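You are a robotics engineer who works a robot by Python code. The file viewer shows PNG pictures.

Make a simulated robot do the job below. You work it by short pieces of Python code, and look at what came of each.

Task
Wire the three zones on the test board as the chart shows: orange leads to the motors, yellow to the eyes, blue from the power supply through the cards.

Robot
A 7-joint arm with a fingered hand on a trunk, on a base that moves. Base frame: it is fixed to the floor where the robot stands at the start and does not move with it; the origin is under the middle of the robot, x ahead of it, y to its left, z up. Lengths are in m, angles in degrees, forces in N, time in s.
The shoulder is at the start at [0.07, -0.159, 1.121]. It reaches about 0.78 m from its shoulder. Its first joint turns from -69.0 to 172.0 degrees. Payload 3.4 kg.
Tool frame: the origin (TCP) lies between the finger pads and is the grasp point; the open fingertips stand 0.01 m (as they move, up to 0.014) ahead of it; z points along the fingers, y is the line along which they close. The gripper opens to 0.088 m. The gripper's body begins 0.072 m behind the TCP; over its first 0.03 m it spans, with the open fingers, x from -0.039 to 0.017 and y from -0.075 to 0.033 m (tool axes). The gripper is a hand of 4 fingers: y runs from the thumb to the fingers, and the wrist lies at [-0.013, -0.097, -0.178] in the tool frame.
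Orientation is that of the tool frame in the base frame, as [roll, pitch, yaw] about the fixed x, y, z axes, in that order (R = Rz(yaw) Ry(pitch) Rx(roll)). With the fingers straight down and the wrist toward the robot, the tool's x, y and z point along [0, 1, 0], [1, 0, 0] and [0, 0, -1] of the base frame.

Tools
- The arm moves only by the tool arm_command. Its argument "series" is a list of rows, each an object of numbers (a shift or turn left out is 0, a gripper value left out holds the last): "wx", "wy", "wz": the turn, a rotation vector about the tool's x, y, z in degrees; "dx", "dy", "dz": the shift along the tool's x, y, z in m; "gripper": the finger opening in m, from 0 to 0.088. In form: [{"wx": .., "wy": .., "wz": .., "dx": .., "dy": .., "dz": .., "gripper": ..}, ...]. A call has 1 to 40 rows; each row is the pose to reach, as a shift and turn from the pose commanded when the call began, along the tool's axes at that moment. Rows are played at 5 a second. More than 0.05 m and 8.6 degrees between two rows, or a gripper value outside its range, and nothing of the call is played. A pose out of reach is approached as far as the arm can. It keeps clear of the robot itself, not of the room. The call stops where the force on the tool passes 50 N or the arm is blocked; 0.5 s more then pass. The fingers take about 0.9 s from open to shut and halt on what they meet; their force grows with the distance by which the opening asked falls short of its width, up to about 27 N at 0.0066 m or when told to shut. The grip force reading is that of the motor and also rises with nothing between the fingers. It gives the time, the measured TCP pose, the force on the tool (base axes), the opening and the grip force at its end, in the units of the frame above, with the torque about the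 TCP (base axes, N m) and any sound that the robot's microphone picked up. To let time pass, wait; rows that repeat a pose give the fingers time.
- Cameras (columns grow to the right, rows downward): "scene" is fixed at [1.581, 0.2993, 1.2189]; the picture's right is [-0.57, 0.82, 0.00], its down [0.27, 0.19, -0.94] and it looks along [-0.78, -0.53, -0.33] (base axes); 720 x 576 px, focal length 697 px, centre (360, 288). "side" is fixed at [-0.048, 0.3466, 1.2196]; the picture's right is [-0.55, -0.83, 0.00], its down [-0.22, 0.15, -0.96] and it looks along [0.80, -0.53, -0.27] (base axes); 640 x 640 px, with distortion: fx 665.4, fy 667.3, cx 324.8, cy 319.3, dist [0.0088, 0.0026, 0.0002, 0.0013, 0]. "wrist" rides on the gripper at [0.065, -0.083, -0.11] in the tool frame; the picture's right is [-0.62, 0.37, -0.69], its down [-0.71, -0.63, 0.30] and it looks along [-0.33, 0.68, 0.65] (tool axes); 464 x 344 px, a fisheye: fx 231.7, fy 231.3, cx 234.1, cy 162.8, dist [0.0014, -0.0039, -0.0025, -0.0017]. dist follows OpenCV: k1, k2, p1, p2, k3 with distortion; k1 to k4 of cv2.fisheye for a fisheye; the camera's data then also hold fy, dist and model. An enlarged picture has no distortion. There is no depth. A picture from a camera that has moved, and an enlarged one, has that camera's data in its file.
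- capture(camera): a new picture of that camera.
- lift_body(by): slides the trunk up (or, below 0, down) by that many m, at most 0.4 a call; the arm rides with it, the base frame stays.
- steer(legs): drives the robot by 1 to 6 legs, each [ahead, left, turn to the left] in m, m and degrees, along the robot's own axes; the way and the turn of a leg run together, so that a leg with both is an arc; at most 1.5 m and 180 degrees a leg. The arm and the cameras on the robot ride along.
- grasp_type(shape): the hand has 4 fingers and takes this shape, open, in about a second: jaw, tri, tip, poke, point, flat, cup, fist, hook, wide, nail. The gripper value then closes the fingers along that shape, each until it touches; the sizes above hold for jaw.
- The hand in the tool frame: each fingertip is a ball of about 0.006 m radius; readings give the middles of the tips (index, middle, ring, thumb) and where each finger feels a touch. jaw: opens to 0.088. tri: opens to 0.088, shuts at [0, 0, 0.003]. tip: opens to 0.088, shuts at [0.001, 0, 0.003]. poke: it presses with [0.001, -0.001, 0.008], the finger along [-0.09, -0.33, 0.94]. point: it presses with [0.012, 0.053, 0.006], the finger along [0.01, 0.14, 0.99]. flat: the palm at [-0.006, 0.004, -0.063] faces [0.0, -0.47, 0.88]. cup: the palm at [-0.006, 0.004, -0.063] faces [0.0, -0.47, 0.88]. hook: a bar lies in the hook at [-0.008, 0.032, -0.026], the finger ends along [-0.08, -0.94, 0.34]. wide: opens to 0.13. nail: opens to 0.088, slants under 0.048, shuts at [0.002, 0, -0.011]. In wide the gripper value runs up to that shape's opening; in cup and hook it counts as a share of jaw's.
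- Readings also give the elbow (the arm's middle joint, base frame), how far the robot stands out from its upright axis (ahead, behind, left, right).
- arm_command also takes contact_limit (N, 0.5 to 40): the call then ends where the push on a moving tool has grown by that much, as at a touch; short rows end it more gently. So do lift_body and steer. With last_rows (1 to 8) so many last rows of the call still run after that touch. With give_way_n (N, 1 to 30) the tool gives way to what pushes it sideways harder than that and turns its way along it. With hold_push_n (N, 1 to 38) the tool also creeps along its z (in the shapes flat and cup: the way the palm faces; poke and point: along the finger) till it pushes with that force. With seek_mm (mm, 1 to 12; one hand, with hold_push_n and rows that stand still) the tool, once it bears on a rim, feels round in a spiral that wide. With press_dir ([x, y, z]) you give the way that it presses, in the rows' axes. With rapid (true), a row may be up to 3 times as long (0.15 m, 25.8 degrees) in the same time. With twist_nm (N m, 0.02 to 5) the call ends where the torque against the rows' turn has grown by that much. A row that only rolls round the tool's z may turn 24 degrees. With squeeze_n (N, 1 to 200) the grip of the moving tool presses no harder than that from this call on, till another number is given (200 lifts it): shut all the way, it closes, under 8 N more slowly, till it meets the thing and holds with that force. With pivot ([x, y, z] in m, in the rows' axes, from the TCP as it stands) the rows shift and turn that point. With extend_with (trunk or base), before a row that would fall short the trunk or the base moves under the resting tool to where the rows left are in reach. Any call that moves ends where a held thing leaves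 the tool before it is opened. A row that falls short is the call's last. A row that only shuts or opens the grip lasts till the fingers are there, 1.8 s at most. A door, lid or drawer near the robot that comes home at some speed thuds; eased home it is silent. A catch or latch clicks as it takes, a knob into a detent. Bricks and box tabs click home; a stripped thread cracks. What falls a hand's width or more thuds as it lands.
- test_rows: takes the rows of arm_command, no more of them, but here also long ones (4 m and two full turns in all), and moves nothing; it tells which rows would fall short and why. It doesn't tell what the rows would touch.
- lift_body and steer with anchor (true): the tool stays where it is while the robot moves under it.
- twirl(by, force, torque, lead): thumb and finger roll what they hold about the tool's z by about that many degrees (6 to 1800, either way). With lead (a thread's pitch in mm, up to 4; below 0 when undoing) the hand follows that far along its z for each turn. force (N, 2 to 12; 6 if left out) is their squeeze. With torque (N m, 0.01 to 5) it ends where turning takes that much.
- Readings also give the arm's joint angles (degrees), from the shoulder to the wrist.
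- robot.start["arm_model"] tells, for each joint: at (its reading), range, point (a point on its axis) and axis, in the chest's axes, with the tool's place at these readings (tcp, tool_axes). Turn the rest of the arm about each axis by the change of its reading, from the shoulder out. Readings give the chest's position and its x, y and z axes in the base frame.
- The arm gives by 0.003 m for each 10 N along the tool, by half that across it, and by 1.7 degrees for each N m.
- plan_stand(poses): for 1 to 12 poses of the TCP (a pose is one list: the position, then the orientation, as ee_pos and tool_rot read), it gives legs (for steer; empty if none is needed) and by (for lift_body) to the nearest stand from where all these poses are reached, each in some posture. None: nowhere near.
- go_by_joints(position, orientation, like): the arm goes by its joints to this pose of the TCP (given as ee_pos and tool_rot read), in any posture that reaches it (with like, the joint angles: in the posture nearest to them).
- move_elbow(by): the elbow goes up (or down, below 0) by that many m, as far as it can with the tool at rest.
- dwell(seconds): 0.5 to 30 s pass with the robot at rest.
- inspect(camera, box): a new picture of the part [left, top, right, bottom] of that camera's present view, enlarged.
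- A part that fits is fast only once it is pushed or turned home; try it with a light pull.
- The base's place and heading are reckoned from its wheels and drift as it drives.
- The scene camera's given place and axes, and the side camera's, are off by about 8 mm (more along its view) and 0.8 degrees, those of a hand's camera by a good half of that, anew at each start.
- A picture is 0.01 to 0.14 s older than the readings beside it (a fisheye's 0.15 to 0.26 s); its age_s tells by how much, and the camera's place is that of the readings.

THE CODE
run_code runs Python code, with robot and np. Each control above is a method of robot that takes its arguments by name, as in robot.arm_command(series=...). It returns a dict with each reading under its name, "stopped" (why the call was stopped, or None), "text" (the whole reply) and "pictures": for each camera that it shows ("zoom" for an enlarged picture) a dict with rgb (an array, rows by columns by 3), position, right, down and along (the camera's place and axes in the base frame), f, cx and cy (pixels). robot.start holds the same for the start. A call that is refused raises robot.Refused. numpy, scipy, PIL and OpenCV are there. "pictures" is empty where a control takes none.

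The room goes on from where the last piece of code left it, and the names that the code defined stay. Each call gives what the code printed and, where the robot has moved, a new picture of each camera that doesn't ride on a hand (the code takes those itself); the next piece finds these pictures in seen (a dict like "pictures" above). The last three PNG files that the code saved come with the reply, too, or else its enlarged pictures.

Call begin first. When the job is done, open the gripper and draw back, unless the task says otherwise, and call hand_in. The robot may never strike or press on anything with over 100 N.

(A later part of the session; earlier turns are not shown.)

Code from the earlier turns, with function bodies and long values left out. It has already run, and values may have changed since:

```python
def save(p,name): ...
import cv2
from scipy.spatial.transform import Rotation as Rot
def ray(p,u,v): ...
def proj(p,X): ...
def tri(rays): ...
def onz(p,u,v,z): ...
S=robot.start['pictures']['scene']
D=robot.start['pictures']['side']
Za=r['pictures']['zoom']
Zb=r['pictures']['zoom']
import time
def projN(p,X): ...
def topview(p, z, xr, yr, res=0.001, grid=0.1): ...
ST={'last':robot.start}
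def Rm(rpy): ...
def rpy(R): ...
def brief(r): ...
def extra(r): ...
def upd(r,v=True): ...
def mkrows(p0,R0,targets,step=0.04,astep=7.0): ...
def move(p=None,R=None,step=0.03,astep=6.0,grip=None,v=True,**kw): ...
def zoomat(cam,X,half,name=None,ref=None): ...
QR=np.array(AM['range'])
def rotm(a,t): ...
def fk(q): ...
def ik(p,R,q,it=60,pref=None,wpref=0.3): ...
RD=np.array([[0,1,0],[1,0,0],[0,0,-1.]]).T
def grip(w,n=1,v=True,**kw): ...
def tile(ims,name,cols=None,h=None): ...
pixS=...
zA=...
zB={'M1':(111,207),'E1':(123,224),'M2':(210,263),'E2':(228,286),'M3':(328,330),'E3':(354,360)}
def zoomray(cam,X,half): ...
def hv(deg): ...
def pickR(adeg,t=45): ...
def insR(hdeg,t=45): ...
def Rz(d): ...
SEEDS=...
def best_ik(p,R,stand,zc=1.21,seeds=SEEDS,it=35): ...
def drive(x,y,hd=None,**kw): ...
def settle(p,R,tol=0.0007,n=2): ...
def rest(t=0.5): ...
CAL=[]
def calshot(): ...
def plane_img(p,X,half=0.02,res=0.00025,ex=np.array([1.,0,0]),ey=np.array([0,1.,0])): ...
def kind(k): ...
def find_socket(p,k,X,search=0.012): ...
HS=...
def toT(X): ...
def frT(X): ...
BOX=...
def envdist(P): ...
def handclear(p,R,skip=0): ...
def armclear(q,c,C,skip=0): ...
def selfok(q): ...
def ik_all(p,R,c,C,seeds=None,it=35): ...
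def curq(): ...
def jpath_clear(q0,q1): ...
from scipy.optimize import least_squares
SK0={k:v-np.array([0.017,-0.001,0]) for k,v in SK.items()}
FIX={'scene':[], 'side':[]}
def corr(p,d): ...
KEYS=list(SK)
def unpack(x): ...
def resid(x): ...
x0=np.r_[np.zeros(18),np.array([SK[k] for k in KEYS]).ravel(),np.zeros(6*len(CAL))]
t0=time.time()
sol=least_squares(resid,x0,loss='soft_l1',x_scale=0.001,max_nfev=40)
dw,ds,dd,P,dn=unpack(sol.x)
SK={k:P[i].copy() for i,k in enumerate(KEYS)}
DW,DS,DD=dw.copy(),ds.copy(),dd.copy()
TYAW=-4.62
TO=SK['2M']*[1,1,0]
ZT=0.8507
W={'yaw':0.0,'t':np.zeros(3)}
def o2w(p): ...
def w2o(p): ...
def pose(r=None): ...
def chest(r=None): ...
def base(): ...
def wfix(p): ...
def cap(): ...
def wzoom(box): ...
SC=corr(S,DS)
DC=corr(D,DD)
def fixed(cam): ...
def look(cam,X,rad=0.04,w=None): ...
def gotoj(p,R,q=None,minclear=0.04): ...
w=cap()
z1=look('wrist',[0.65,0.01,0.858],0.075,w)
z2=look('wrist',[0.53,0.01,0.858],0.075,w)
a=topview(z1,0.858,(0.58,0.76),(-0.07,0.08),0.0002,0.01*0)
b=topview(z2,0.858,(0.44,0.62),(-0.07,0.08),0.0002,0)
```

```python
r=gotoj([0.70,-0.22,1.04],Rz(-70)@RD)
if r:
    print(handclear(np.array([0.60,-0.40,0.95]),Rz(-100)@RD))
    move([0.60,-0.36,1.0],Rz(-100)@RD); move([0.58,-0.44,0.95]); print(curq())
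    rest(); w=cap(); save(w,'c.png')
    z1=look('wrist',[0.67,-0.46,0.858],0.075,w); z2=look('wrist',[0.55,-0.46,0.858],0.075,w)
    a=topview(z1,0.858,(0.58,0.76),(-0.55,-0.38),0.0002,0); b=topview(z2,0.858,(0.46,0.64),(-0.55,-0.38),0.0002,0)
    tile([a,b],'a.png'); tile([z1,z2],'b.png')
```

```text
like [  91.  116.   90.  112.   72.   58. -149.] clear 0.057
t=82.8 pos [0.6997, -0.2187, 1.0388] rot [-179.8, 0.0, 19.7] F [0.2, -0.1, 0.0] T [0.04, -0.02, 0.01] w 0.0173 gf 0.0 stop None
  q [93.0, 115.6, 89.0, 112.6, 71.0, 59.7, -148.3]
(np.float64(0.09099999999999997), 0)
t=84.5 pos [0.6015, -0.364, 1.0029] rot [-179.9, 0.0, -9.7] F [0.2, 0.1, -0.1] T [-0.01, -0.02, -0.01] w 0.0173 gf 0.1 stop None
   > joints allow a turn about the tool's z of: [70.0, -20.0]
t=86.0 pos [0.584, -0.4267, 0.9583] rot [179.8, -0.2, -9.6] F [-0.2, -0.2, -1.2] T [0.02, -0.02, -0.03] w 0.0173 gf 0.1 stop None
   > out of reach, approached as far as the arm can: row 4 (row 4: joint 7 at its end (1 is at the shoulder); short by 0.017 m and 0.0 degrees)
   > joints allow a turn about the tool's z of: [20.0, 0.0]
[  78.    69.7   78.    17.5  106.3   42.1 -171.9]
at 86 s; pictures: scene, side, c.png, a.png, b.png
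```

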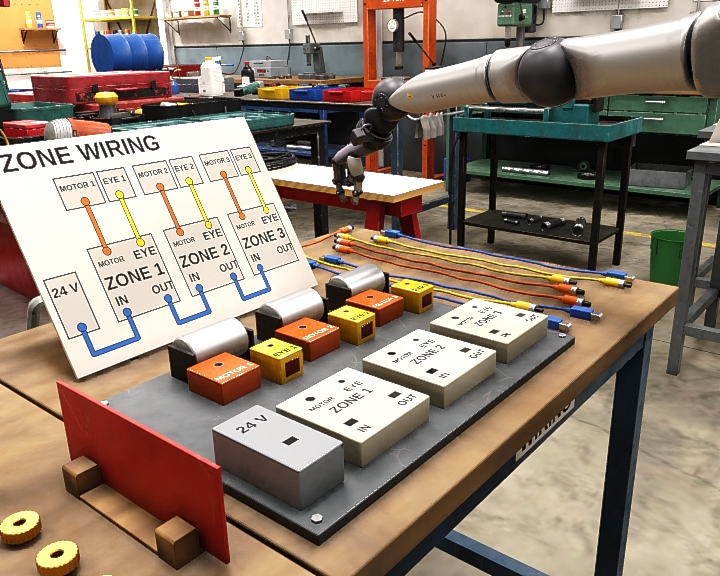

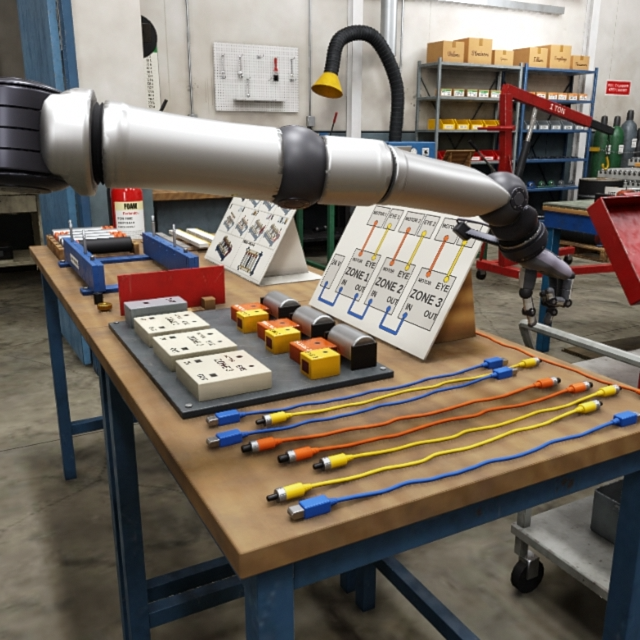

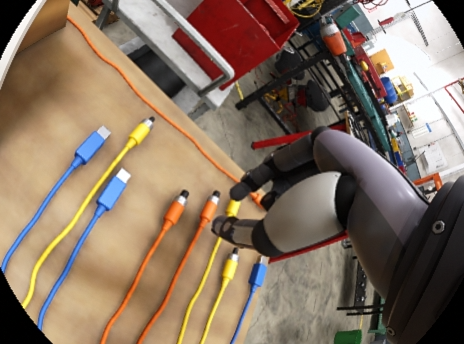

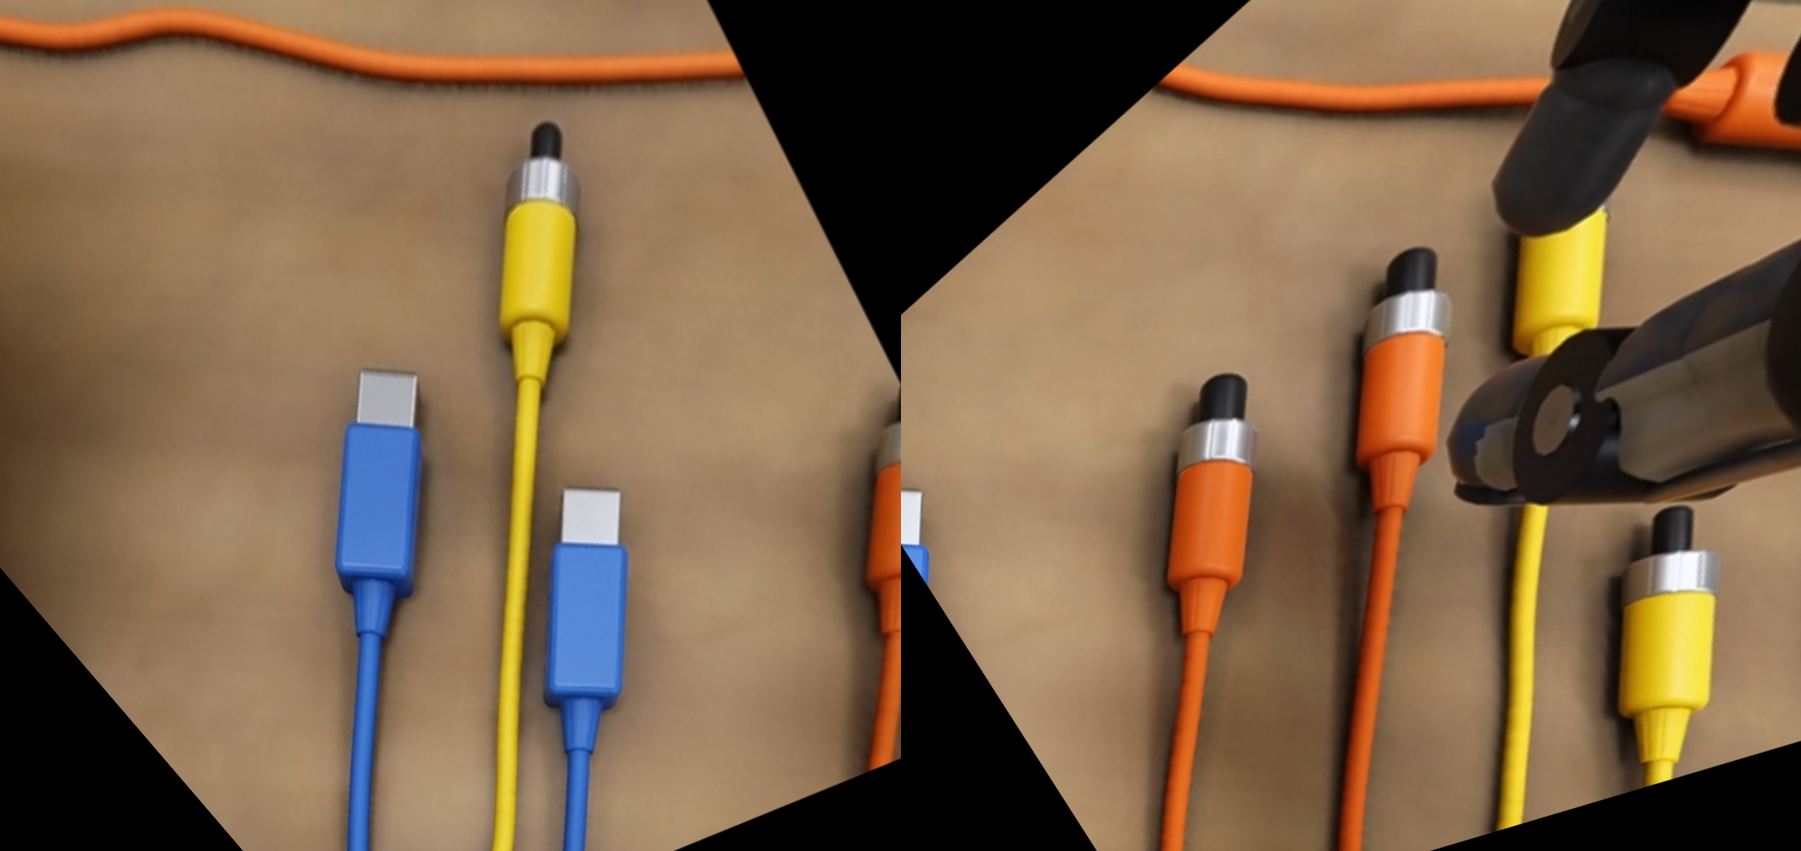

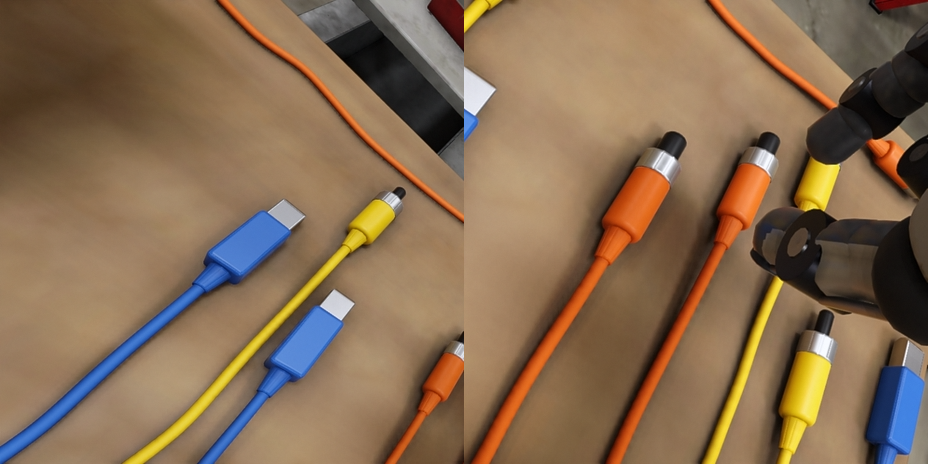

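```python
DIM={'B':dict(L=0.015,w=0.00725,h=0.0065,tl=0.012,tw=0.0057,th=0.004,rl=0.010),
     'O':dict(L=0.015,r=0.007,ring=0.007,tl=0.011,tr=0.0044,rl=0.010),
     'Y':dict(L=0.015,r=0.007,ring=0.007,tl=0.011,tr=0.003,rl=0.010)}
ang=np.linspace(0,2*np.pi,20,endpoint=False)
def circ(s,r): return np.c_[np.full(20,s),r*np.cos(ang),r*np.sin(ang)]
def rect(s,w,h,c=0.0008): return np.array([[s,a*(w-c*i),b*(h-c*(1-i))] for a in(-1,1) for b in(-1,1) for i in (0,1)])
def parts(col,d=None):
    d=d or DIM[col]; L=d['L']; out={}
    if col=='B':
        out['body']=np.r_[rect(-L,d['w']-0.0006,d['h']-0.0006),rect(-L+0.0008,d['w'],d['h']),rect(L-0.0008,d['w'],d['h']),rect(L,d['w']-0.0006,d['h']-0.0006)]
        out['tip']=np.r_[rect(L,d['tw'],d['th'],0.0002),rect(L+d['tl']-0.002,d['tw'],d['th'],0.0002),rect(L+d['tl'],d['tw']-0.0005,d['th']-0.002,0.0002)]
    else:
        out['body']=np.r_[circ(-L,d['r']-0.0012),circ(-L+0.0012,d['r']),circ(L-d['ring'],d['r'])]
        out['ring']=np.r_[circ(L-d['ring'],d['r']+0.0002),circ(L,d['r']+0.0002)]
        out['tip']=np.r_[circ(L,d['tr']),circ(L+d['tl']-0.0012,d['tr']),circ(L+d['tl'],d['tr']-0.0012)]
    out['rel']=np.r_[circ(-L,0.0040),circ(-L-d['rl'],0.0028)]
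    return out
def hullpts(uv):
    idx=cv2.convexHull(uv.astype(np.float32),returnPoints=False)[:,0]; return uv[idx]
def sdf_poly(H,Q):
    E=np.roll(H,-1,0)-H; ln=np.linalg.norm(E,axis=1); k=ln>1e-6; H,E,ln=H[k],E[k],ln[k]
    Dq=Q[:,None,:]-H[None]; t=np.clip((Dq*E).sum(-1)/ln**2,0,1)
    dist=np.linalg.norm(Dq-t[...,None]*E,axis=-1).min(1)
    cr=E[None,:,0]*Dq[...,1]-E[None,:,1]*Dq[...,0]
    ins=(cr>=0).all(1)|(cr<=0).all(1)
    return np.where(ins,-dist,dist)
def cmask(p,col):
    hsv=cv2.cvtColor(cv2.GaussianBlur(np.asarray(p['rgb']).astype(np.uint8),(0,0),0.8),cv2.COLOR_RGB2HSV).astype(int); h,s,v=hsv[...,0],hsv[...,1],hsv[...,2]
    if col=='B': m=(h>98)&(h<125)&(s>105)&(v>35)
    elif col=='O': m=(h>=3)&(h<=13)&(s>165)&(v>70)|((h>=3)&(h<=12)&(s>140)&(v>215))
    elif col=='Y': m=(h>=20)&(h<=34)&(s>150)&(v>75)|((h>=23)&(h<=34)&(s>110)&(v>200))
    else: m=v<62
    m=cv2.morphologyEx(m.astype(np.uint8),cv2.MORPH_OPEN,np.ones((3,3)))
    return cv2.morphologyEx(m,cv2.MORPH_CLOSE,np.ones((5,5)))
def contour_pts(m):
    cs,_=cv2.findContours(m,cv2.RETR_LIST,cv2.CHAIN_APPROX_NONE)
    cs=[c[:,0] for c in cs if len(c)>25]
    if not cs: return np.zeros((0,2))
    Q=np.concatenate(cs).astype(float); H,Wd=m.shape
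    return Q[(Q[:,0]>1)&(Q[:,0]<Wd-2)&(Q[:,1]>1)&(Q[:,1]<H-2)]
def model_sdf(p,PP,c,A,Q,what='col'):
    Hh={k:hullpts(projN(p,c+v@A.T)) for k,v in PP.items()}
    front=(p['position']-c)@A[:,0]
    if what=='tip':
        s=sdf_poly(Hh['tip'],Q)
        if front<0.015: s=np.maximum(s,-sdf_poly(Hh['ring'],Q))
        return s
    s=np.minimum(sdf_poly(Hh['body'],Q),sdf_poly(Hh['rel'],Q))
    if front>0.012:
        for k in ('ring','tip'):
            if k in Hh: s=np.maximum(s,-sdf_poly(Hh[k],Q))
    return s
def frameA(adeg):
    a=hv(adeg); return np.array([a,np.cross([0,0,1.],a),[0,0,1.]]).T
def fit_plug(views,col,c,A,flat=False,zfix=None,scales=(3.0,1.2,0.5,0.3),freedim=(),usetip=True,prior=None,v=True):
    c=np.array(c,float); A=np.array(A,float); d=dict(DIM[col])
    data=[]
    for p in views:
        mm=np.linalg.norm(c-p['position'])/p['f']*1000
        if not p.get('tiponly'): data.append((p,mm,contour_pts(cmask(p,col)),'col'))
        if usetip and col!='B': data.append((p,mm,contour_pts(cmask(p,'K')),'tip'))
    c00,A00=c.copy(),A.copy()
    for sc in scales:
        sel=[]; PP=parts(col,d)
        for p,mm,Q,what in data:
            if len(Q)==0 or (what=='tip' and sc>1.5): continue
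            Q=Q[::max(1,int(0.5/mm))]
            s=model_sdf(p,PP,c,A,Q,what)*mm
            k=np.abs(s)<max(3*sc,1.0)
            if what=='col':
                e=projN(p,c+np.array([[-d['L']-d['rl']-0.001,0,0],[-d['L']-d['rl']-0.012,0,0]])@A.T)
                t=np.clip((Q-e[0])@(e[1]-e[0])/max((e[1]-e[0])@(e[1]-e[0]),1e-9),0,1)
                k&=~(np.linalg.norm(Q-(e[0]+t[:,None]*(e[1]-e[0])),axis=1)*mm<3.0+0*sc)|(s<0.3)
            if k.sum()>5: sel.append((p,mm,Q[k],what))
        def un(x):
            cc=c+x[:3]*0.001
            if zfix is not None: cc[2]=zfix
            rv=x[3:6]*0.05
            if flat: AA=Rot.from_rotvec([0,0,rv[2]]).as_matrix()@A
            else: AA=A@Rot.from_rotvec(rv*([0,1,1] if col!='B' else [1,1,1])).as_matrix()
            dd_=dict(d)
            for i,k in enumerate(freedim): dd_[k]=d[k]+x[6+i]*0.001
            return cc,AA,dd_
        def f(x):
            cc,AA,dd_=un(x); PP=parts(col,dd_)
            out=[model_sdf(p,PP,cc,AA,Q,what)*mm+0.5*mm for p,mm,Q,what in sel]+[x*0.02]
            if prior is not None: out.append(prior(cc,AA))
            return np.concatenate(out)
        s_=least_squares(f,np.zeros(6+len(freedim)),loss='cauchy',f_scale=sc,diff_step=None,max_nfev=15,x_scale=1.0,jac='2-point') if False else least_squares(f,np.zeros(6+len(freedim)),jac=lambda x:np.stack([(f(x+e*0.02)-f(x-e*0.02))/0.04 for e in np.eye(len(x))],1),loss='cauchy',f_scale=sc,max_nfev=10)
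        c,A,d=un(s_.x)
    if v:
        PP=parts(col,d); inf=[]
        for p,mm,Q,what in sel:
            s=model_sdf(p,PP,c,A,Q,what)*mm+0.5*mm; inf.append('%s %d/%.2f'%(what,(np.abs(s)<0.5).sum(),np.median(np.abs(s))))
        print('fit',col,'c',c,'a',A[:,0],'az %.1f'%np.degrees(np.arctan2(A[1,0],A[0,0])),'|',', '.join(inf),{k:round(d[k],4) for k in freedim} or '')
    return c,A
def overlay(p,col,c,A,marks=()):
    im=np.asarray(p['rgb']).astype(np.uint8).copy()
    if col:
        for k,v in parts(col).items():
            cv2.polylines(im,[np.round(hullpts(projN(p,c+v@A.T))*16).astype(np.int32)],True,(0,255,0),1,cv2.LINE_AA,4)
    for X in marks:
        u,v=projN(p,np.asarray(X,float)); 
        if abs(u)<5000 and abs(v)<5000: cv2.drawMarker(im,(int(round(u)),int(round(v))),(255,0,255),cv2.MARKER_CROSS,14,1)
    return im
ims=[]; t0=time.time()
for col,c0,az,fd in (('B',[0.6845,-0.4485,0.857],-93,('L','w','h')),('Y',[0.652,-0.498,0.858],-92,('L','r','tl','tr','ring')),('O',[0.577,-0.448,0.858],-95,('L','r','tl','tr','ring'))):
    vs=[look('wrist',c0,0.04,w),look('side',c0,0.04)]+([look('scene',c0,0.04)] if col=='O' else [])
    c,A=fit_plug(vs,col,c0,frameA(az),flat=True,freedim=fd)
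    for p in vs: fit_plug([p],col,c,A,flat=True,zfix=c[2])
    ims+=[overlay(p,col,c,A) for p in vs]
tile(ims,'a.png',cols=4,h=420); print(time.time()-t0)
```

```text
fit B c [ 0.6843 -0.4476  0.8574] a [-0.073  -0.9973  0.    ] az -94.2 | col 323/0.11, col 118/0.11 {'L': np.float64(0.0147), 'w': np.float64(0.0069), 'h': np.float64(0.0067)}
fit B c [ 0.6841 -0.4474  0.8574] a [-0.0735 -0.9973  0.    ] az -94.2 | col 251/0.22 
fit B c [ 0.6846 -0.4456  0.8574] a [-0.0742 -0.9972  0.    ] az -94.3 | col 155/0.08 
fit Y c [ 0.6523 -0.4975  0.8592] a [-0.067  -0.9978  0.    ] az -93.8 | col 161/0.11, tip 41/0.07, col 60/0.47, tip 4/0.86 {'L': np.float64(0.0147), 'r': np.float64(0.007), 'tl': np.float64(0.011), 'tr': np.float64(0.0029), 'ring': np.float64(0.0081)}
fit Y c [ 0.6523 -0.4969  0.8592] a [-0.0697 -0.9976  0.    ] az -94.0 | col 126/0.19, tip 40/0.20 
fit Y c [ 0.6495 -0.4923  0.8592] a [-0.0833 -0.9965  0.    ] az -94.8 | col 62/0.22, tip 23/0.27 
fit O c [ 0.5781 -0.447   0.8578] a [-0.0961 -0.9954  0.    ] az -95.5 | col 181/0.16, tip 33/0.17, col 115/0.10, tip 37/0.45, col 81/0.26, tip 49/0.43 {'L': np.float64(0.0157), 'r': np.float64(0.0069), 'tl': np.float64(0.0049), 'tr': np.float64(0.0088), 'ring': np.float64(0.008)}
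fit O c [ 0.5779 -0.4477  0.8578] a [-0.098  -0.9952  0.    ] az -95.6 | col 159/0.15, tip 63/0.12 
fit O c [ 0.5782 -0.446   0.8578] a [-0.1017 -0.9948  0.    ] az -95.8 | col 115/0.22, tip 37/0.17 
fit O c [ 0.5785 -0.446   0.8578] a [-0.0978 -0.9952  0.    ] az -95.6 | col 85/0.24, tip 40/0.16 
20.40618920326233
at 86 s; pictures: a.png
```

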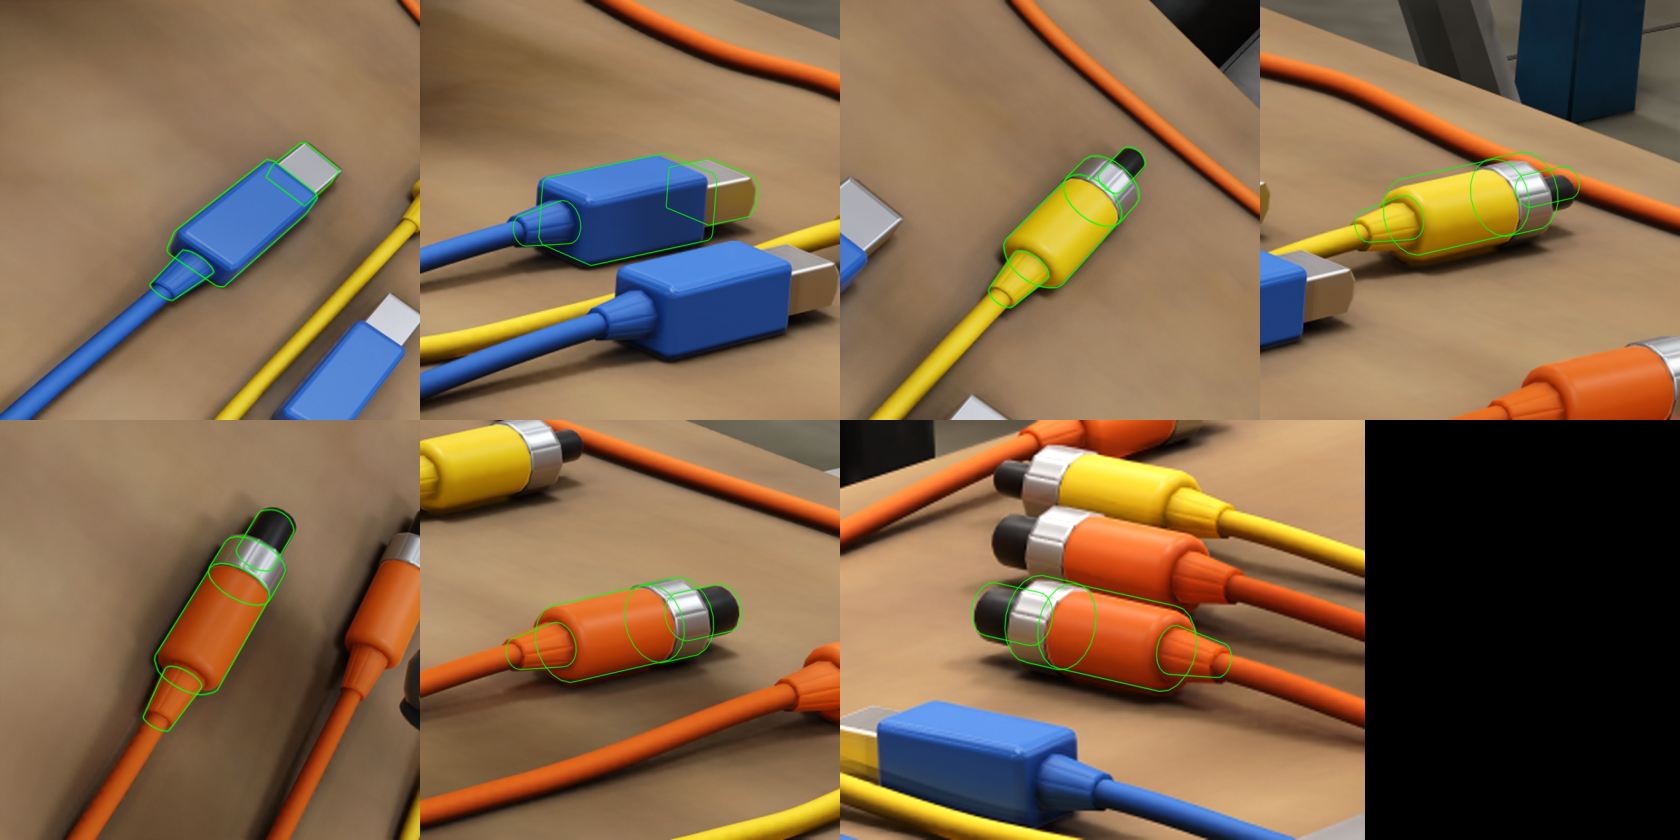

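```python
DIM['B'].update(w=0.007,h=0.0069); DIM['O'].update(ring=0.008,tl=0.0105); DIM['Y'].update(ring=0.008,tl=0.0105)
USED=set(); REG=[]
def regshot(search=0.012):
    rest(); raw=robot.capture(camera='wrist')['pictures']['wrist']; w=wfix(raw); n=0
    for k,X in SK.items():
        if k in USED: continue
        f=find_socket(w,k,X,search)
        if f: REG.append((k,w2o(f[1]),np.linalg.norm(X-w['position']))); n+=1
    return n
def regsolve():
    Po=np.array([r[1] for r in REG]); Pw=np.array([SK[r[0]] for r in REG])
    def f(x): return np.r_[((Po@Rz(x[0]).T+[x[1],x[2],0]-Pw)[:,:2]*1000).ravel(),(x[0]-W['yaw'])*0.5]
    s=least_squares(f,[W['yaw'],W['t'][0],W['t'][1]],loss='cauchy',f_scale=1.0,x_scale=[1,0.01,0.01])
    old=o2w(Po.mean(0)); W['yaw']=s.x[0]; W['t']=np.array([s.x[1],s.x[2],0])
    print('reg n=%d yaw %.2f shift'%(len(REG),W['yaw']),(o2w(Po.mean(0))-old)[:2]*1000,'med res %.2f'%np.median(np.abs(s.fun)))
def drive(x,y,hd=None,**kw):
    b=base(); legs=[]
    hd=b[2] if hd is None else hd
    if abs(hd-b[2])>1.5: legs.append([0,0,float(hd-b[2])]); h=hd
    else: h=b[2]
    d=Rz(h).T@np.array([x-b[0],y-b[1],0])
    if np.linalg.norm(d)>0.005: legs.append([float(d[0]),float(d[1]),0])
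    if not legs: return ST['last']
    r=upd(robot.steer(legs=legs,**kw)); print('base',base()); REG.clear(); return r
move([0.62,-0.33,1.04],v=False)
r=gotoj([0.92,-0.10,1.03],Rz(-45)@RD)
r=drive(0.77,0.315)
print(regshot()); 
r=gotoj([0.97,-0.17,1.0],insR(-5)); print(regshot()); regsolve()
c,C=chest()
cB1=np.array([0.6843,-0.4476,ZT+0.007])
for m,q in ik_all(cB1,pickR(-94.2),c,C): print('pick',int(m),q.round(0))
for k in ('PS','1IN'):
    for m,q in ik_all(SK[k]+[0,0,0.025],insR(85.4),c,C): print(k,int(m),q.round(0))
```

```text
like [ 114.   89.   65.  128.   61.   63. -129.] clear 0.115
t=90.0 pos [0.9202, -0.1007, 1.0294] rot [180.0, -0.1, 45.0] F [-0.5, -0.4, -0.2] T [-0.01, 0.02, -0.03] w 0.0173 gf 0.0 stop None
  q [104.3, 88.9, 74.5, 128.1, 61.6, 63.2, -129.0]
t=91.5 pos [0.9364, -0.1807, 1.0291] rot [-179.9, -0.3, 45.1] F [0.2, -0.1, -0.2] T [0.02, -0.04, 0.01] w 0.0173 gf 0.1 stop None
base [  0.7719   0.3189 -40.3   ]
11
like [ 94.  89.  63. 137.  14.  58. -34.] clear 0.087
t=94.2 pos [0.9697, -0.1693, 0.9999] rot [-179.7, -45.0, -5.1] F [0.3, -0.3, -0.9] T [-0.02, 0.0, -0.02] w 0.0173 gf 0.0 stop None
  q [94.5, 89.0, 62.8, 137.0, 14.4, 58.3, -33.6]
5
reg n=16 yaw 0.04 shift [0.194 1.57 ] med res 0.28
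pick 3 [  45.   82.   89.   52.   27.  -27. -168.]
pick 49 [ 95.  65.  -4.  52. -94.  44.  -7.]
pick 49 [ 95.  67.   0.  52. -98.  42.  -7.]
pick 0 [  56.   82.   74.   52.   33.  -28. -171.]
PS 37 [100.  14.  24.  61.  43. -47. -62.]
PS 54 [ 77.  31.  78.  61. -29. -44. -27.]
PS 53 [ 82.  30.  69.  61. -18. -42. -32.]
1IN 52 [104.  29.  28.  82.  36. -37. -70.]
1IN 62 [ 77.  46.  75.  82. -31. -36. -27.]
1IN 62 [ 80.  45.  71.  82. -26. -35. -30.]
at 95 s; pictures: scene, side
```

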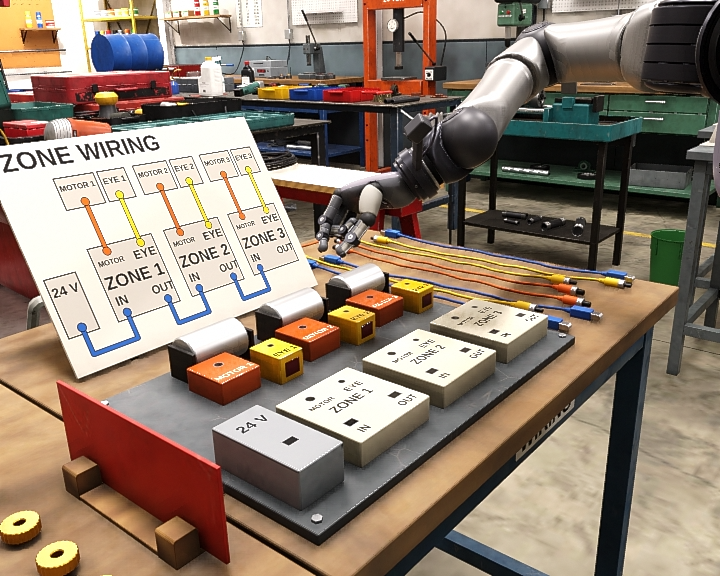

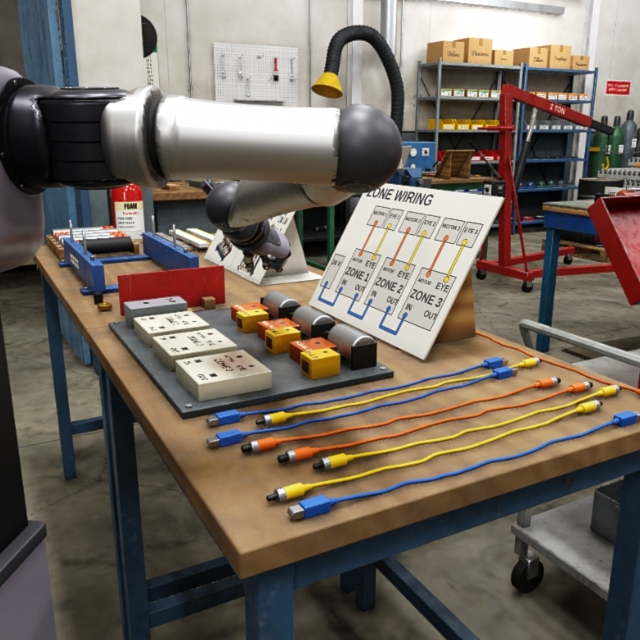

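```python
G=np.array([0.0,-0.0005,0.0025])
def pick_pose(c,az,s=-0.005,t=45,dz=0.0):
    R=pickR(az,t); g=np.array(c)+hv(az)*s+[0,0,dz]; return g-R@G,R
def tipsw(r=None):
    r=r or ST['last']; p,R=pose(r); return p+np.array(r['fingertips'])@R.T
def ikq(p,R,seed):
    c,C=chest(); q,e,ea,_=ik(C.T@(np.array(p)-c),C.T@R,seed,40); assert e<0.002 and ea<1,(e,ea); return q
move([0.93,-0.17,1.06],v=False)
pp,Rp=pick_pose(cB1,-94.2)
q=ikq([0.68,-0.28,1.02],Rp,[95,65,-4,52,-94,44,-7]); print(q,jpath_clear(curq(),q))
if jpath_clear(curq(),q)>0.04:
    gotoj([0.68,-0.28,1.02],Rp,q)
    grip(0.030)
    move(pp+[0,0,0.07],Rp); move(pp+[0,0,0.03],Rp); settle(pp+[0,0,0.03],Rp); rest(); brief(ST['last']); print(curq(),ST['last']['fingertips'])
    w=cap(); vs=[look('wrist',cB1+[0,0,0.01],0.045,w),look('side',cB1+[0,0,0.02],0.05)]
    for p in vs: c,A=fit_plug([p],'B',cB1,frameA(-94.2),flat=True,zfix=ZT+0.007)
    c,A=fit_plug(vs,'B',cB1,frameA(-94.2),flat=True)
    T=tipsw()
    tile([overlay(p,'B',c,A,T[[0,3]]) for p in vs]+[look('side',pp+[-0.04,0.06,0.06],0.15)],'a.png',h=520)
```

```text
[132.0889  24.3415 -68.2372 118.8727 -66.3633  78.8978 -22.5742] -0.04904330435022874
at 96 s; pictures: scene, side
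```

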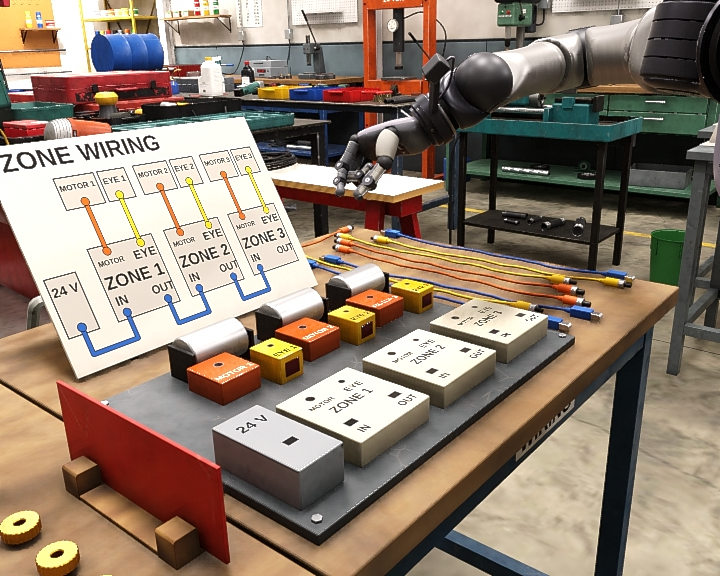

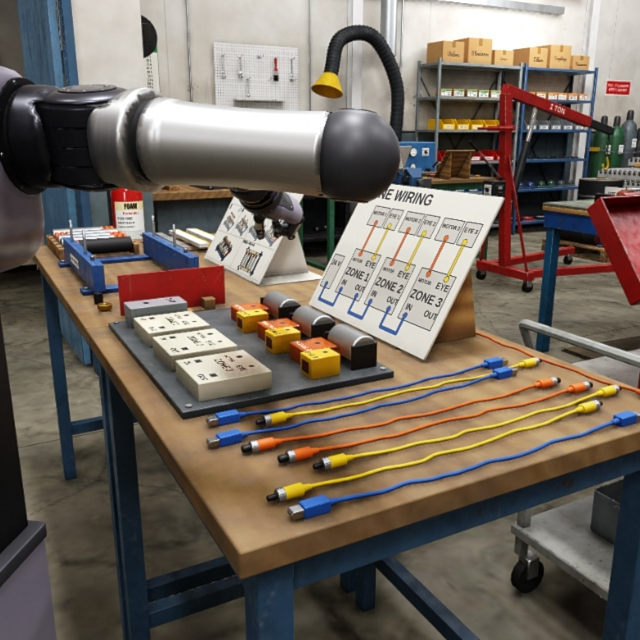

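```python
def ikpos(p,q,it=25):
    q=np.array(q,float)
    for k in range(it):
        pc,Rc,pts,axs=fk(q); J=np.cross(axs,pc-pts).T
        e=p-pc
        if np.linalg.norm(e)<2e-4: break
        dq=J.T@np.linalg.solve(J@J.T+1e-4*np.eye(3),e); m=np.abs(dq).max()
        if m>0.2: dq*=0.2/m
        q=np.clip(q+np.degrees(dq),QR[:,0]+4,QR[:,1]-4)
    return q
def plan_via(q1,via=None,n=None,q0=None,up=0.0):
    c,C=chest(); q0=curq() if q0 is None else q0
    P=[c+C@fk(q0)[0]]+[np.array(v,float) for v in (via or [])]+[c+C@fk(q1)[0]]
    L=np.r_[0,np.cumsum(np.linalg.norm(np.diff(P,axis=0),axis=1)+1e-6)]; L/=L[-1]
    n=n or max(1+len(via or []),int(np.ceil(np.abs(q1-q0).max()/40)))
    Q=[q0]
    for i in range(1,n):
        t=i/n; p=np.array([np.interp(t,L,np.array(P)[:,j]) for j in range(3)])+[0,0,up*np.sin(np.pi*t)]
        Q.append(ikpos(C.T@(p-c),q0+(q1-q0)*t))
    Q.append(np.array(q1,float))
    cl=min(jpath_clear(a,b) for a,b in zip(Q,Q[1:])); so=min(selfok(a+(b-a)*t) for a,b in zip(Q,Q[1:]) for t in (0.33,0.66,1))
    return Q,cl,so
def goq(q,v=False):
    c,C=chest(); p,R,_,_=fk(q); p=c+C@p; R=C@R
    return upd(robot.go_by_joints(position=[float(x) for x in w2o(p)],orientation=[float(x) for x in rpy(Rz(W['yaw']).T@R)],like=[float(x) for x in q]),v)
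def govia(q1,via=None,n=None,minclear=0.04,up=0.0):
    Q,cl,so=plan_via(q1,via,n,up=up); print('via n=%d clear %.3f self %.3f'%(len(Q)-1,cl,so))
    if cl<minclear or so<-0.01: raise RuntimeError('path not clear')
    for q in Q[1:]:
        r=goq(q)
        if r['stopped']: brief(r); raise RuntimeError('stopped')
    brief(r); print('  q',r['joint angles']); return r
def simrows(targets,q=None):
    c,C=chest(); q=curq() if q is None else np.array(q,float); p0,R0,_,_=fk(q); p0=c+C@p0; R0=C@R0; mm=999; cl=9
    for p,R in targets:
        p=np.array(p,float); rv=Rot.from_matrix(R0.T@R).as_rotvec(); n=max(1,int(np.ceil(max(np.linalg.norm(p-p0)/0.03,np.degrees(np.linalg.norm(rv))/6))))
        for i in range(1,n+1):
            q,e,ea,_=ik(C.T@(p0+(p-p0)*i/n-c),C.T@R0@Rot.from_rotvec(rv*i/n).as_matrix(),q,4)
            mm=min(mm,np.minimum(q-QR[:,0],QR[:,1]-q).min() if e<0.003 else -1); cl=min(cl,armclear(q,c,C,2))
        p0,R0=p,R
    return q,mm,cl
qp=ikq(pp,Rp,[95,65,-4,52,-94,44,-7])
q,mm,cl=simrows([(pp+[-0.02,0.05,0.14],Rp)],qp); print(q,mm,cl)
govia(q,via=[[0.78,-0.25,1.10]],n=4)
grip(0.030)
move(pp+[0,0,0.07],Rp); move(pp+[0,0,0.03],Rp); settle(pp+[0,0,0.03],Rp); rest(); brief(ST['last']); print(curq(),ST['last']['fingertips'])
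w=cap(); vs=[look('wrist',cB1+[0,0,0.01],0.045,w),look('side',cB1+[0,0,0.02],0.05)]
for p in vs: c,A=fit_plug([p],'B',cB1,frameA(-94.2),flat=True,zfix=ZT+0.007)
c,A=fit_plug(vs,'B',cB1,frameA(-94.2),flat=True)
T=tipsw()
tile([overlay(p,'B',c,A,T[[0,3]]) for p in vs]+[look('side',pp+[-0.04,0.06,0.06],0.15)],'a.png',h=520)
```

```text
[144.2278  45.9499 -56.5195  88.0825 -85.0749  53.2139 -12.0629] 25.772224478872374 0.03046170189455919
via n=4 clear 0.056 self 0.148
t=102.6 pos [0.6654, -0.3943, 0.9966] rot [-179.8, 45.0, 86.1] F [-0.3, 0.2, 0.6] T [0.0, -0.01, -0.02] w 0.0173 gf 0.2 stop None
  q [141.0, 44.5, -56.6, 88.3, -82.4, 55.5, -12.2]
t=103.9 pos [0.6647, -0.3931, 0.998] rot [-179.8, 45.0, 86.0] F [-1.1, 0.6, 0.5] T [0.01, 0.03, -0.02] w 0.0301 gf 0.0 stop None
   > mean force: [-0.02, -0.09, -0.23]
   > joints allow a turn about the tool's z of: [180.0, -360.0]
t=105.0 pos [0.6857, -0.442, 0.9291] rot [-179.8, 45.0, 86.0] F [0.8, -0.7, 0.8] T [0.0, 0.01, -0.03] w 0.0301 gf 0.0 stop None
   > joints allow a turn about the tool's z of: [360.0, -360.0]
t=105.9 pos [0.6852, -0.4427, 0.8878] rot [179.5, 44.7, 85.1] F [0.6, 0.0, -1.1] T [-0.01, -0.01, 0.0] w 0.0301 gf 0.1 stop None
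   > joints allow a turn about the tool's z of: [340.0, -360.0]
t=107.1 pos [0.685, -0.4417, 0.8898] rot [180.0, 44.9, 85.9] F [-0.4, 0.2, -0.4] T [-0.02, 0.02, 0.02] w 0.0301 gf 0.0 stop None
[111.   59.1 -24.9  62.5 -84.2  47.7 -10.2] [[0.0001, 0.0213, 0.0025], [-0.0072, -0.0027, -0.0401], [-0.021, -0.0062, -0.0472], [-0.0006, -0.0205, 0.0025]]
fit B c [ 0.6826 -0.4458  0.8577] a [-0.0547 -0.9985  0.    ] az -93.1 | col 103/0.27 
fit B c [ 0.6835 -0.4444  0.8577] a [-0.0853 -0.9964  0.    ] az -94.9 | col 153/0.27 
fit B c [ 0.6818 -0.4427  0.8584] a [-0.0702 -0.9975  0.    ] az -94.0 | col 76/0.33, col 112/0.42
at 107 s; pictures: scene, side, a.png
```

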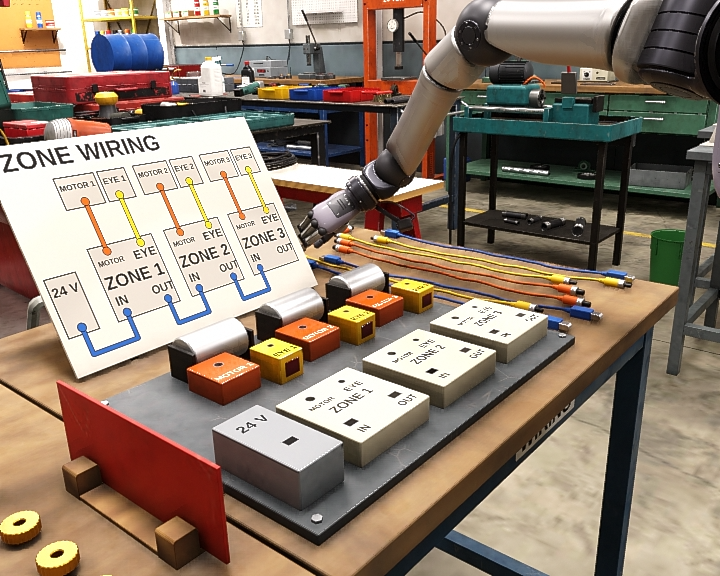

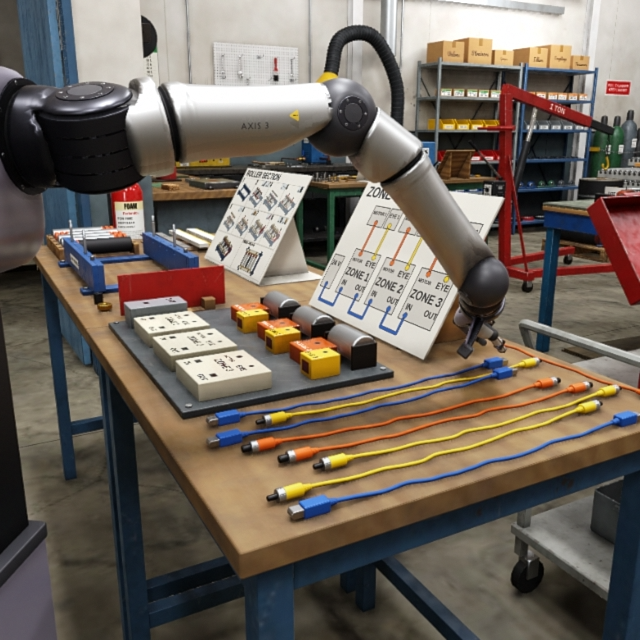

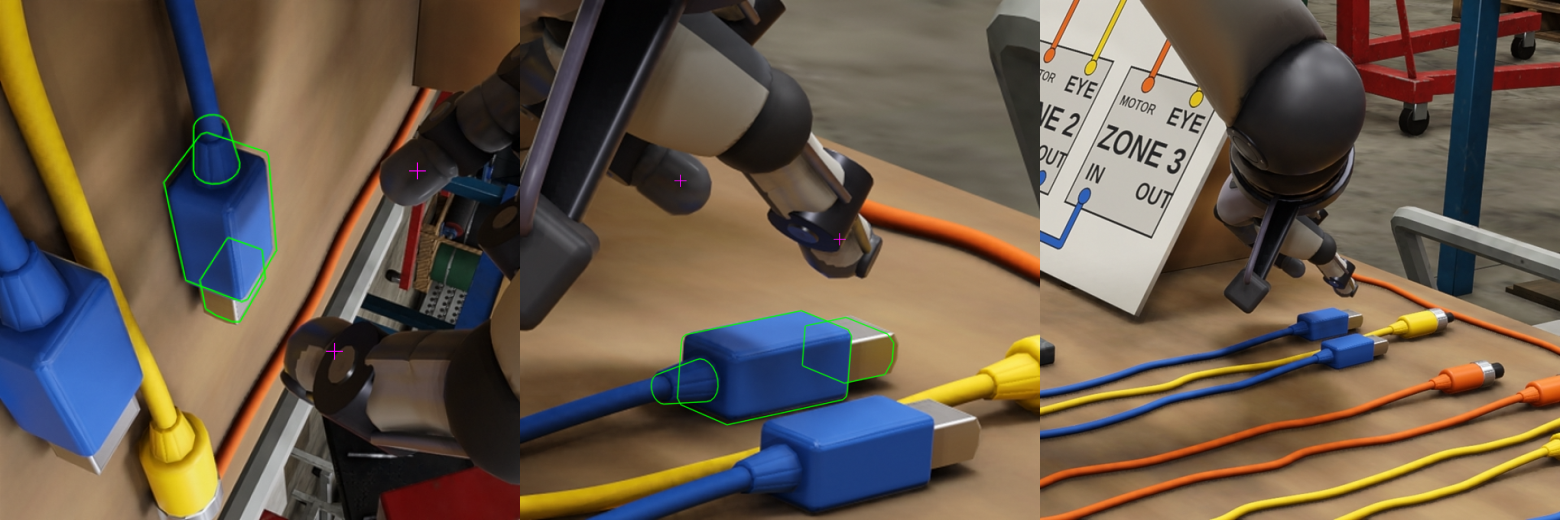

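```python
cB1=np.array([0.6832,-0.446,ZT+0.007])
pp,Rp=pick_pose(cB1,-94.0,dz=0.0005)
grip(0.026,v=False)
move(pp+[0,0,0.012],Rp,v=False); settle(pp+[0,0,0.012],Rp)
r=move(pp,Rp,step=0.003,contact_limit=3)
print(tipsw()[[0,3]])
rest(); w=cap(); v1=look('wrist',cB1,0.04,w)
r=grip(0.0,n=3,squeeze_n=27); print(r['text'])
rest(); v2=look('wrist',cB1,0.04,w); v3=look('side',cB1,0.04)
tile([v1,v2,v3],'a.png',h=480)
```

```text
t=111.2 pos [0.6821, -0.4395, 0.8605] rot [179.4, 44.9, 85.5] F [0.1, 0.0, 0.1] T [0.03, 0.0, -0.01] w 0.0257 gf 0.1 stop None
   > joints allow a turn about the tool's z of: [340.0, -300.0]
[[ 0.7011 -0.4416  0.8584]
 [ 0.6638 -0.4381  0.8592]]
t=113.4 pos [0.6819, -0.4394, 0.8604] rot [179.6, 44.9, 85.6] F [0.1, 0.7, -0.4] T [0.0, -0.01, -0.05] w 0.009 gf 27.1 stop None
   > mean force: [-0.06, -0.19, 0.03]
   > touch: [[0.0007, 0.0092, 0.0027], -, -, [0.0002, -0.0063, 0.0024]]
   > joints allow a turn about the tool's z of: [340.0, -300.0]
time_s: 113.4
ee_pos: [0.6819, -0.4394, 0.8604]
tool_rot: [179.6, 44.9, 85.6]
contact_force: [0.1, 0.7, -0.4]
mean force: [-0.06, -0.19, 0.03]
torque: [0.0, -0.01, -0.05]
gripper_width: 0.009
gripper_force: 27.1
shape: tip
fingertips: [[0.0005, 0.0112, 0.003], [-0.0064, -0.0028, -0.0471], [-0.0208, -0.0059, -0.0522], [-0.001, -0.0088, 0.0016]]
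touch: [[0.0007, 0.0092, 0.0027], -, -, [0.0002, -0.0063, 0.0024]]
joint angles: [99.6, 60.4, -16.3, 57.3, -82.4, 48.6, -10.6]
elbow: [0.665, -0.1274, 1.2116]
joints allow a turn about the tool's z of: [340.0, -300.0]
trunk travel left (down, up): [-0.836, 0.004]
robot x, y, heading: [0.772, 0.3188, -40.3]
stands out: [0.445, 0.254, 0.248, 0.654]
chest position: [0.7694, 0.3164, 1.2131]
chest axes: [[0.7634, -0.646, -0.0003], [0.646, 0.7634, 0.0021], [-0.0012, -0.0018, 1.0]]
at 114 s; pictures: scene, side, a.png
```

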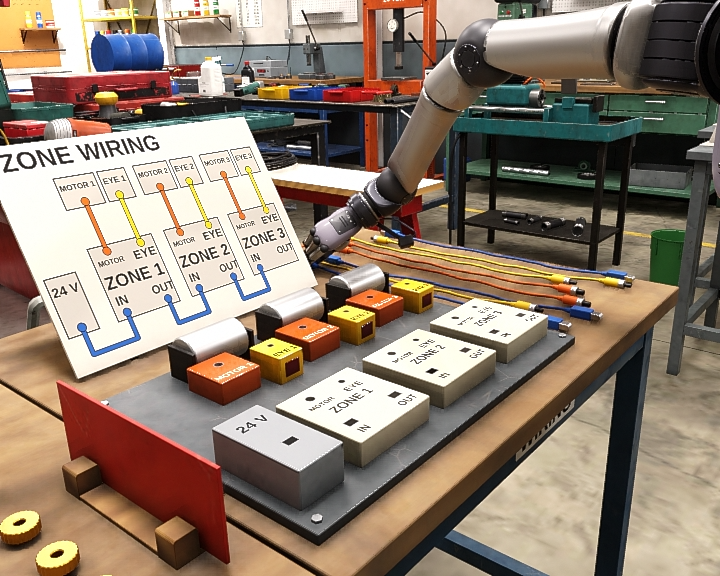

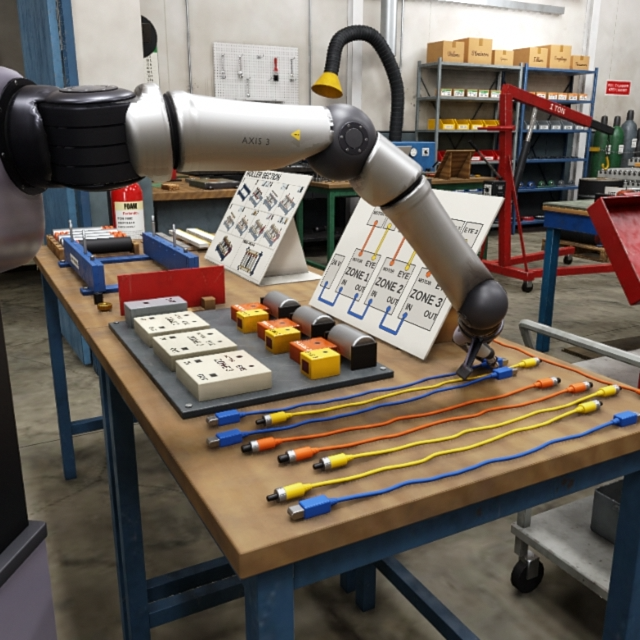

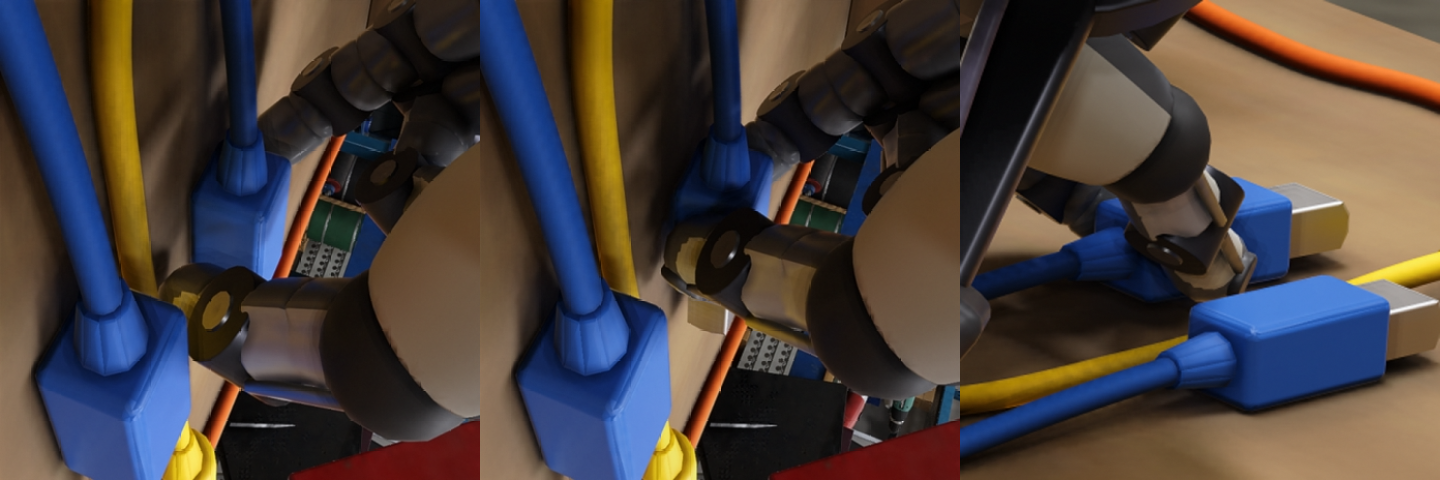

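```python
HOLD={}
def set_hold(col,c,A,r=None):
    p,R=pose(r); HOLD.update(col=col,c=R.T@(c-p),A=R.T@A)
def held(p=None,R=None):
    if p is None: p,R=pose()
    return p+R@HOLD['c'],R@HOLD['A']
def hold_info():
    a=HOLD['A'][:,0]; b=HOLD['A'][:,1]
    print('in hand c',(HOLD['c']*1000).round(1),'tilt %.1f'%np.degrees(np.arctan2(a[2],-a[0])),'skew %.1f'%np.degrees(np.arcsin(a[1])),'b',b.round(3))
def measure(cams=('wrist','side','scene'),name='a.png',rad=0.042,scales=(3.0,1.2,0.5,0.3),extra_marks=(),more=()):
    rest(0.5); c,A=held(); w=cap() if 'wrist' in cams else None
    vs=[look(k,c+A[:,0]*0.004,rad,w) for k in cams]
    c,A=fit_plug(vs,HOLD['col'],c,A,scales=scales); set_hold(HOLD['col'],c,A); hold_info()
    if name: tile([overlay(p,HOLD['col'],c,A,extra_marks) for p in vs]+list(more),name,h=440)
    ST['vs']=vs
    return c,A
set_hold('B',cB1,frameA(-94)); hold_info()
p0,R0=pose()
move(p0+[0,0.005,0.03],step=0.01); r=move(p0+[0,0.07,0.13],step=0.02)
measure()
```

```text
in hand c [-3.6  1.3  7.4] tilt 44.9 skew 0.1 b [0.004 1.    0.003]
t=115.2 pos [0.6822, -0.4358, 0.8896] rot [179.6, 44.9, 85.6] F [-0.3, -0.3, 0.5] T [-0.01, 0.02, 0.02] w 0.0089 gf 26.5 stop None
   > touch: [[-0.0006, 0.0094, 0.0032], -, -, [0.0018, -0.0054, 0.0018]]
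   > joints allow a turn about the tool's z of: [340.0, -360.0]
t=117.1 pos [0.6826, -0.3697, 0.9922] rot [179.6, 44.9, 85.6] F [-0.3, -0.4, -0.7] T [0.0, -0.01, 0.01] w 0.0086 gf 26.9 stop None
   > touch: [[0.0, 0.0092, 0.0032], -, -, [0.0, -0.0059, 0.0017]]
   > joints allow a turn about the tool's z of: [180.0, -360.0]
fit B c [ 0.6847 -0.3758  0.9889] a [-0.1358 -0.9907  0.0027] az -97.8 | col 47/0.28, col 93/0.38, col 88/0.18 
in hand c [-2.8  1.9  7.5] tilt 44.7 skew -3.7 b [-0.033  0.998  0.059]
at 118 s; pictures: scene, side, a.png
```

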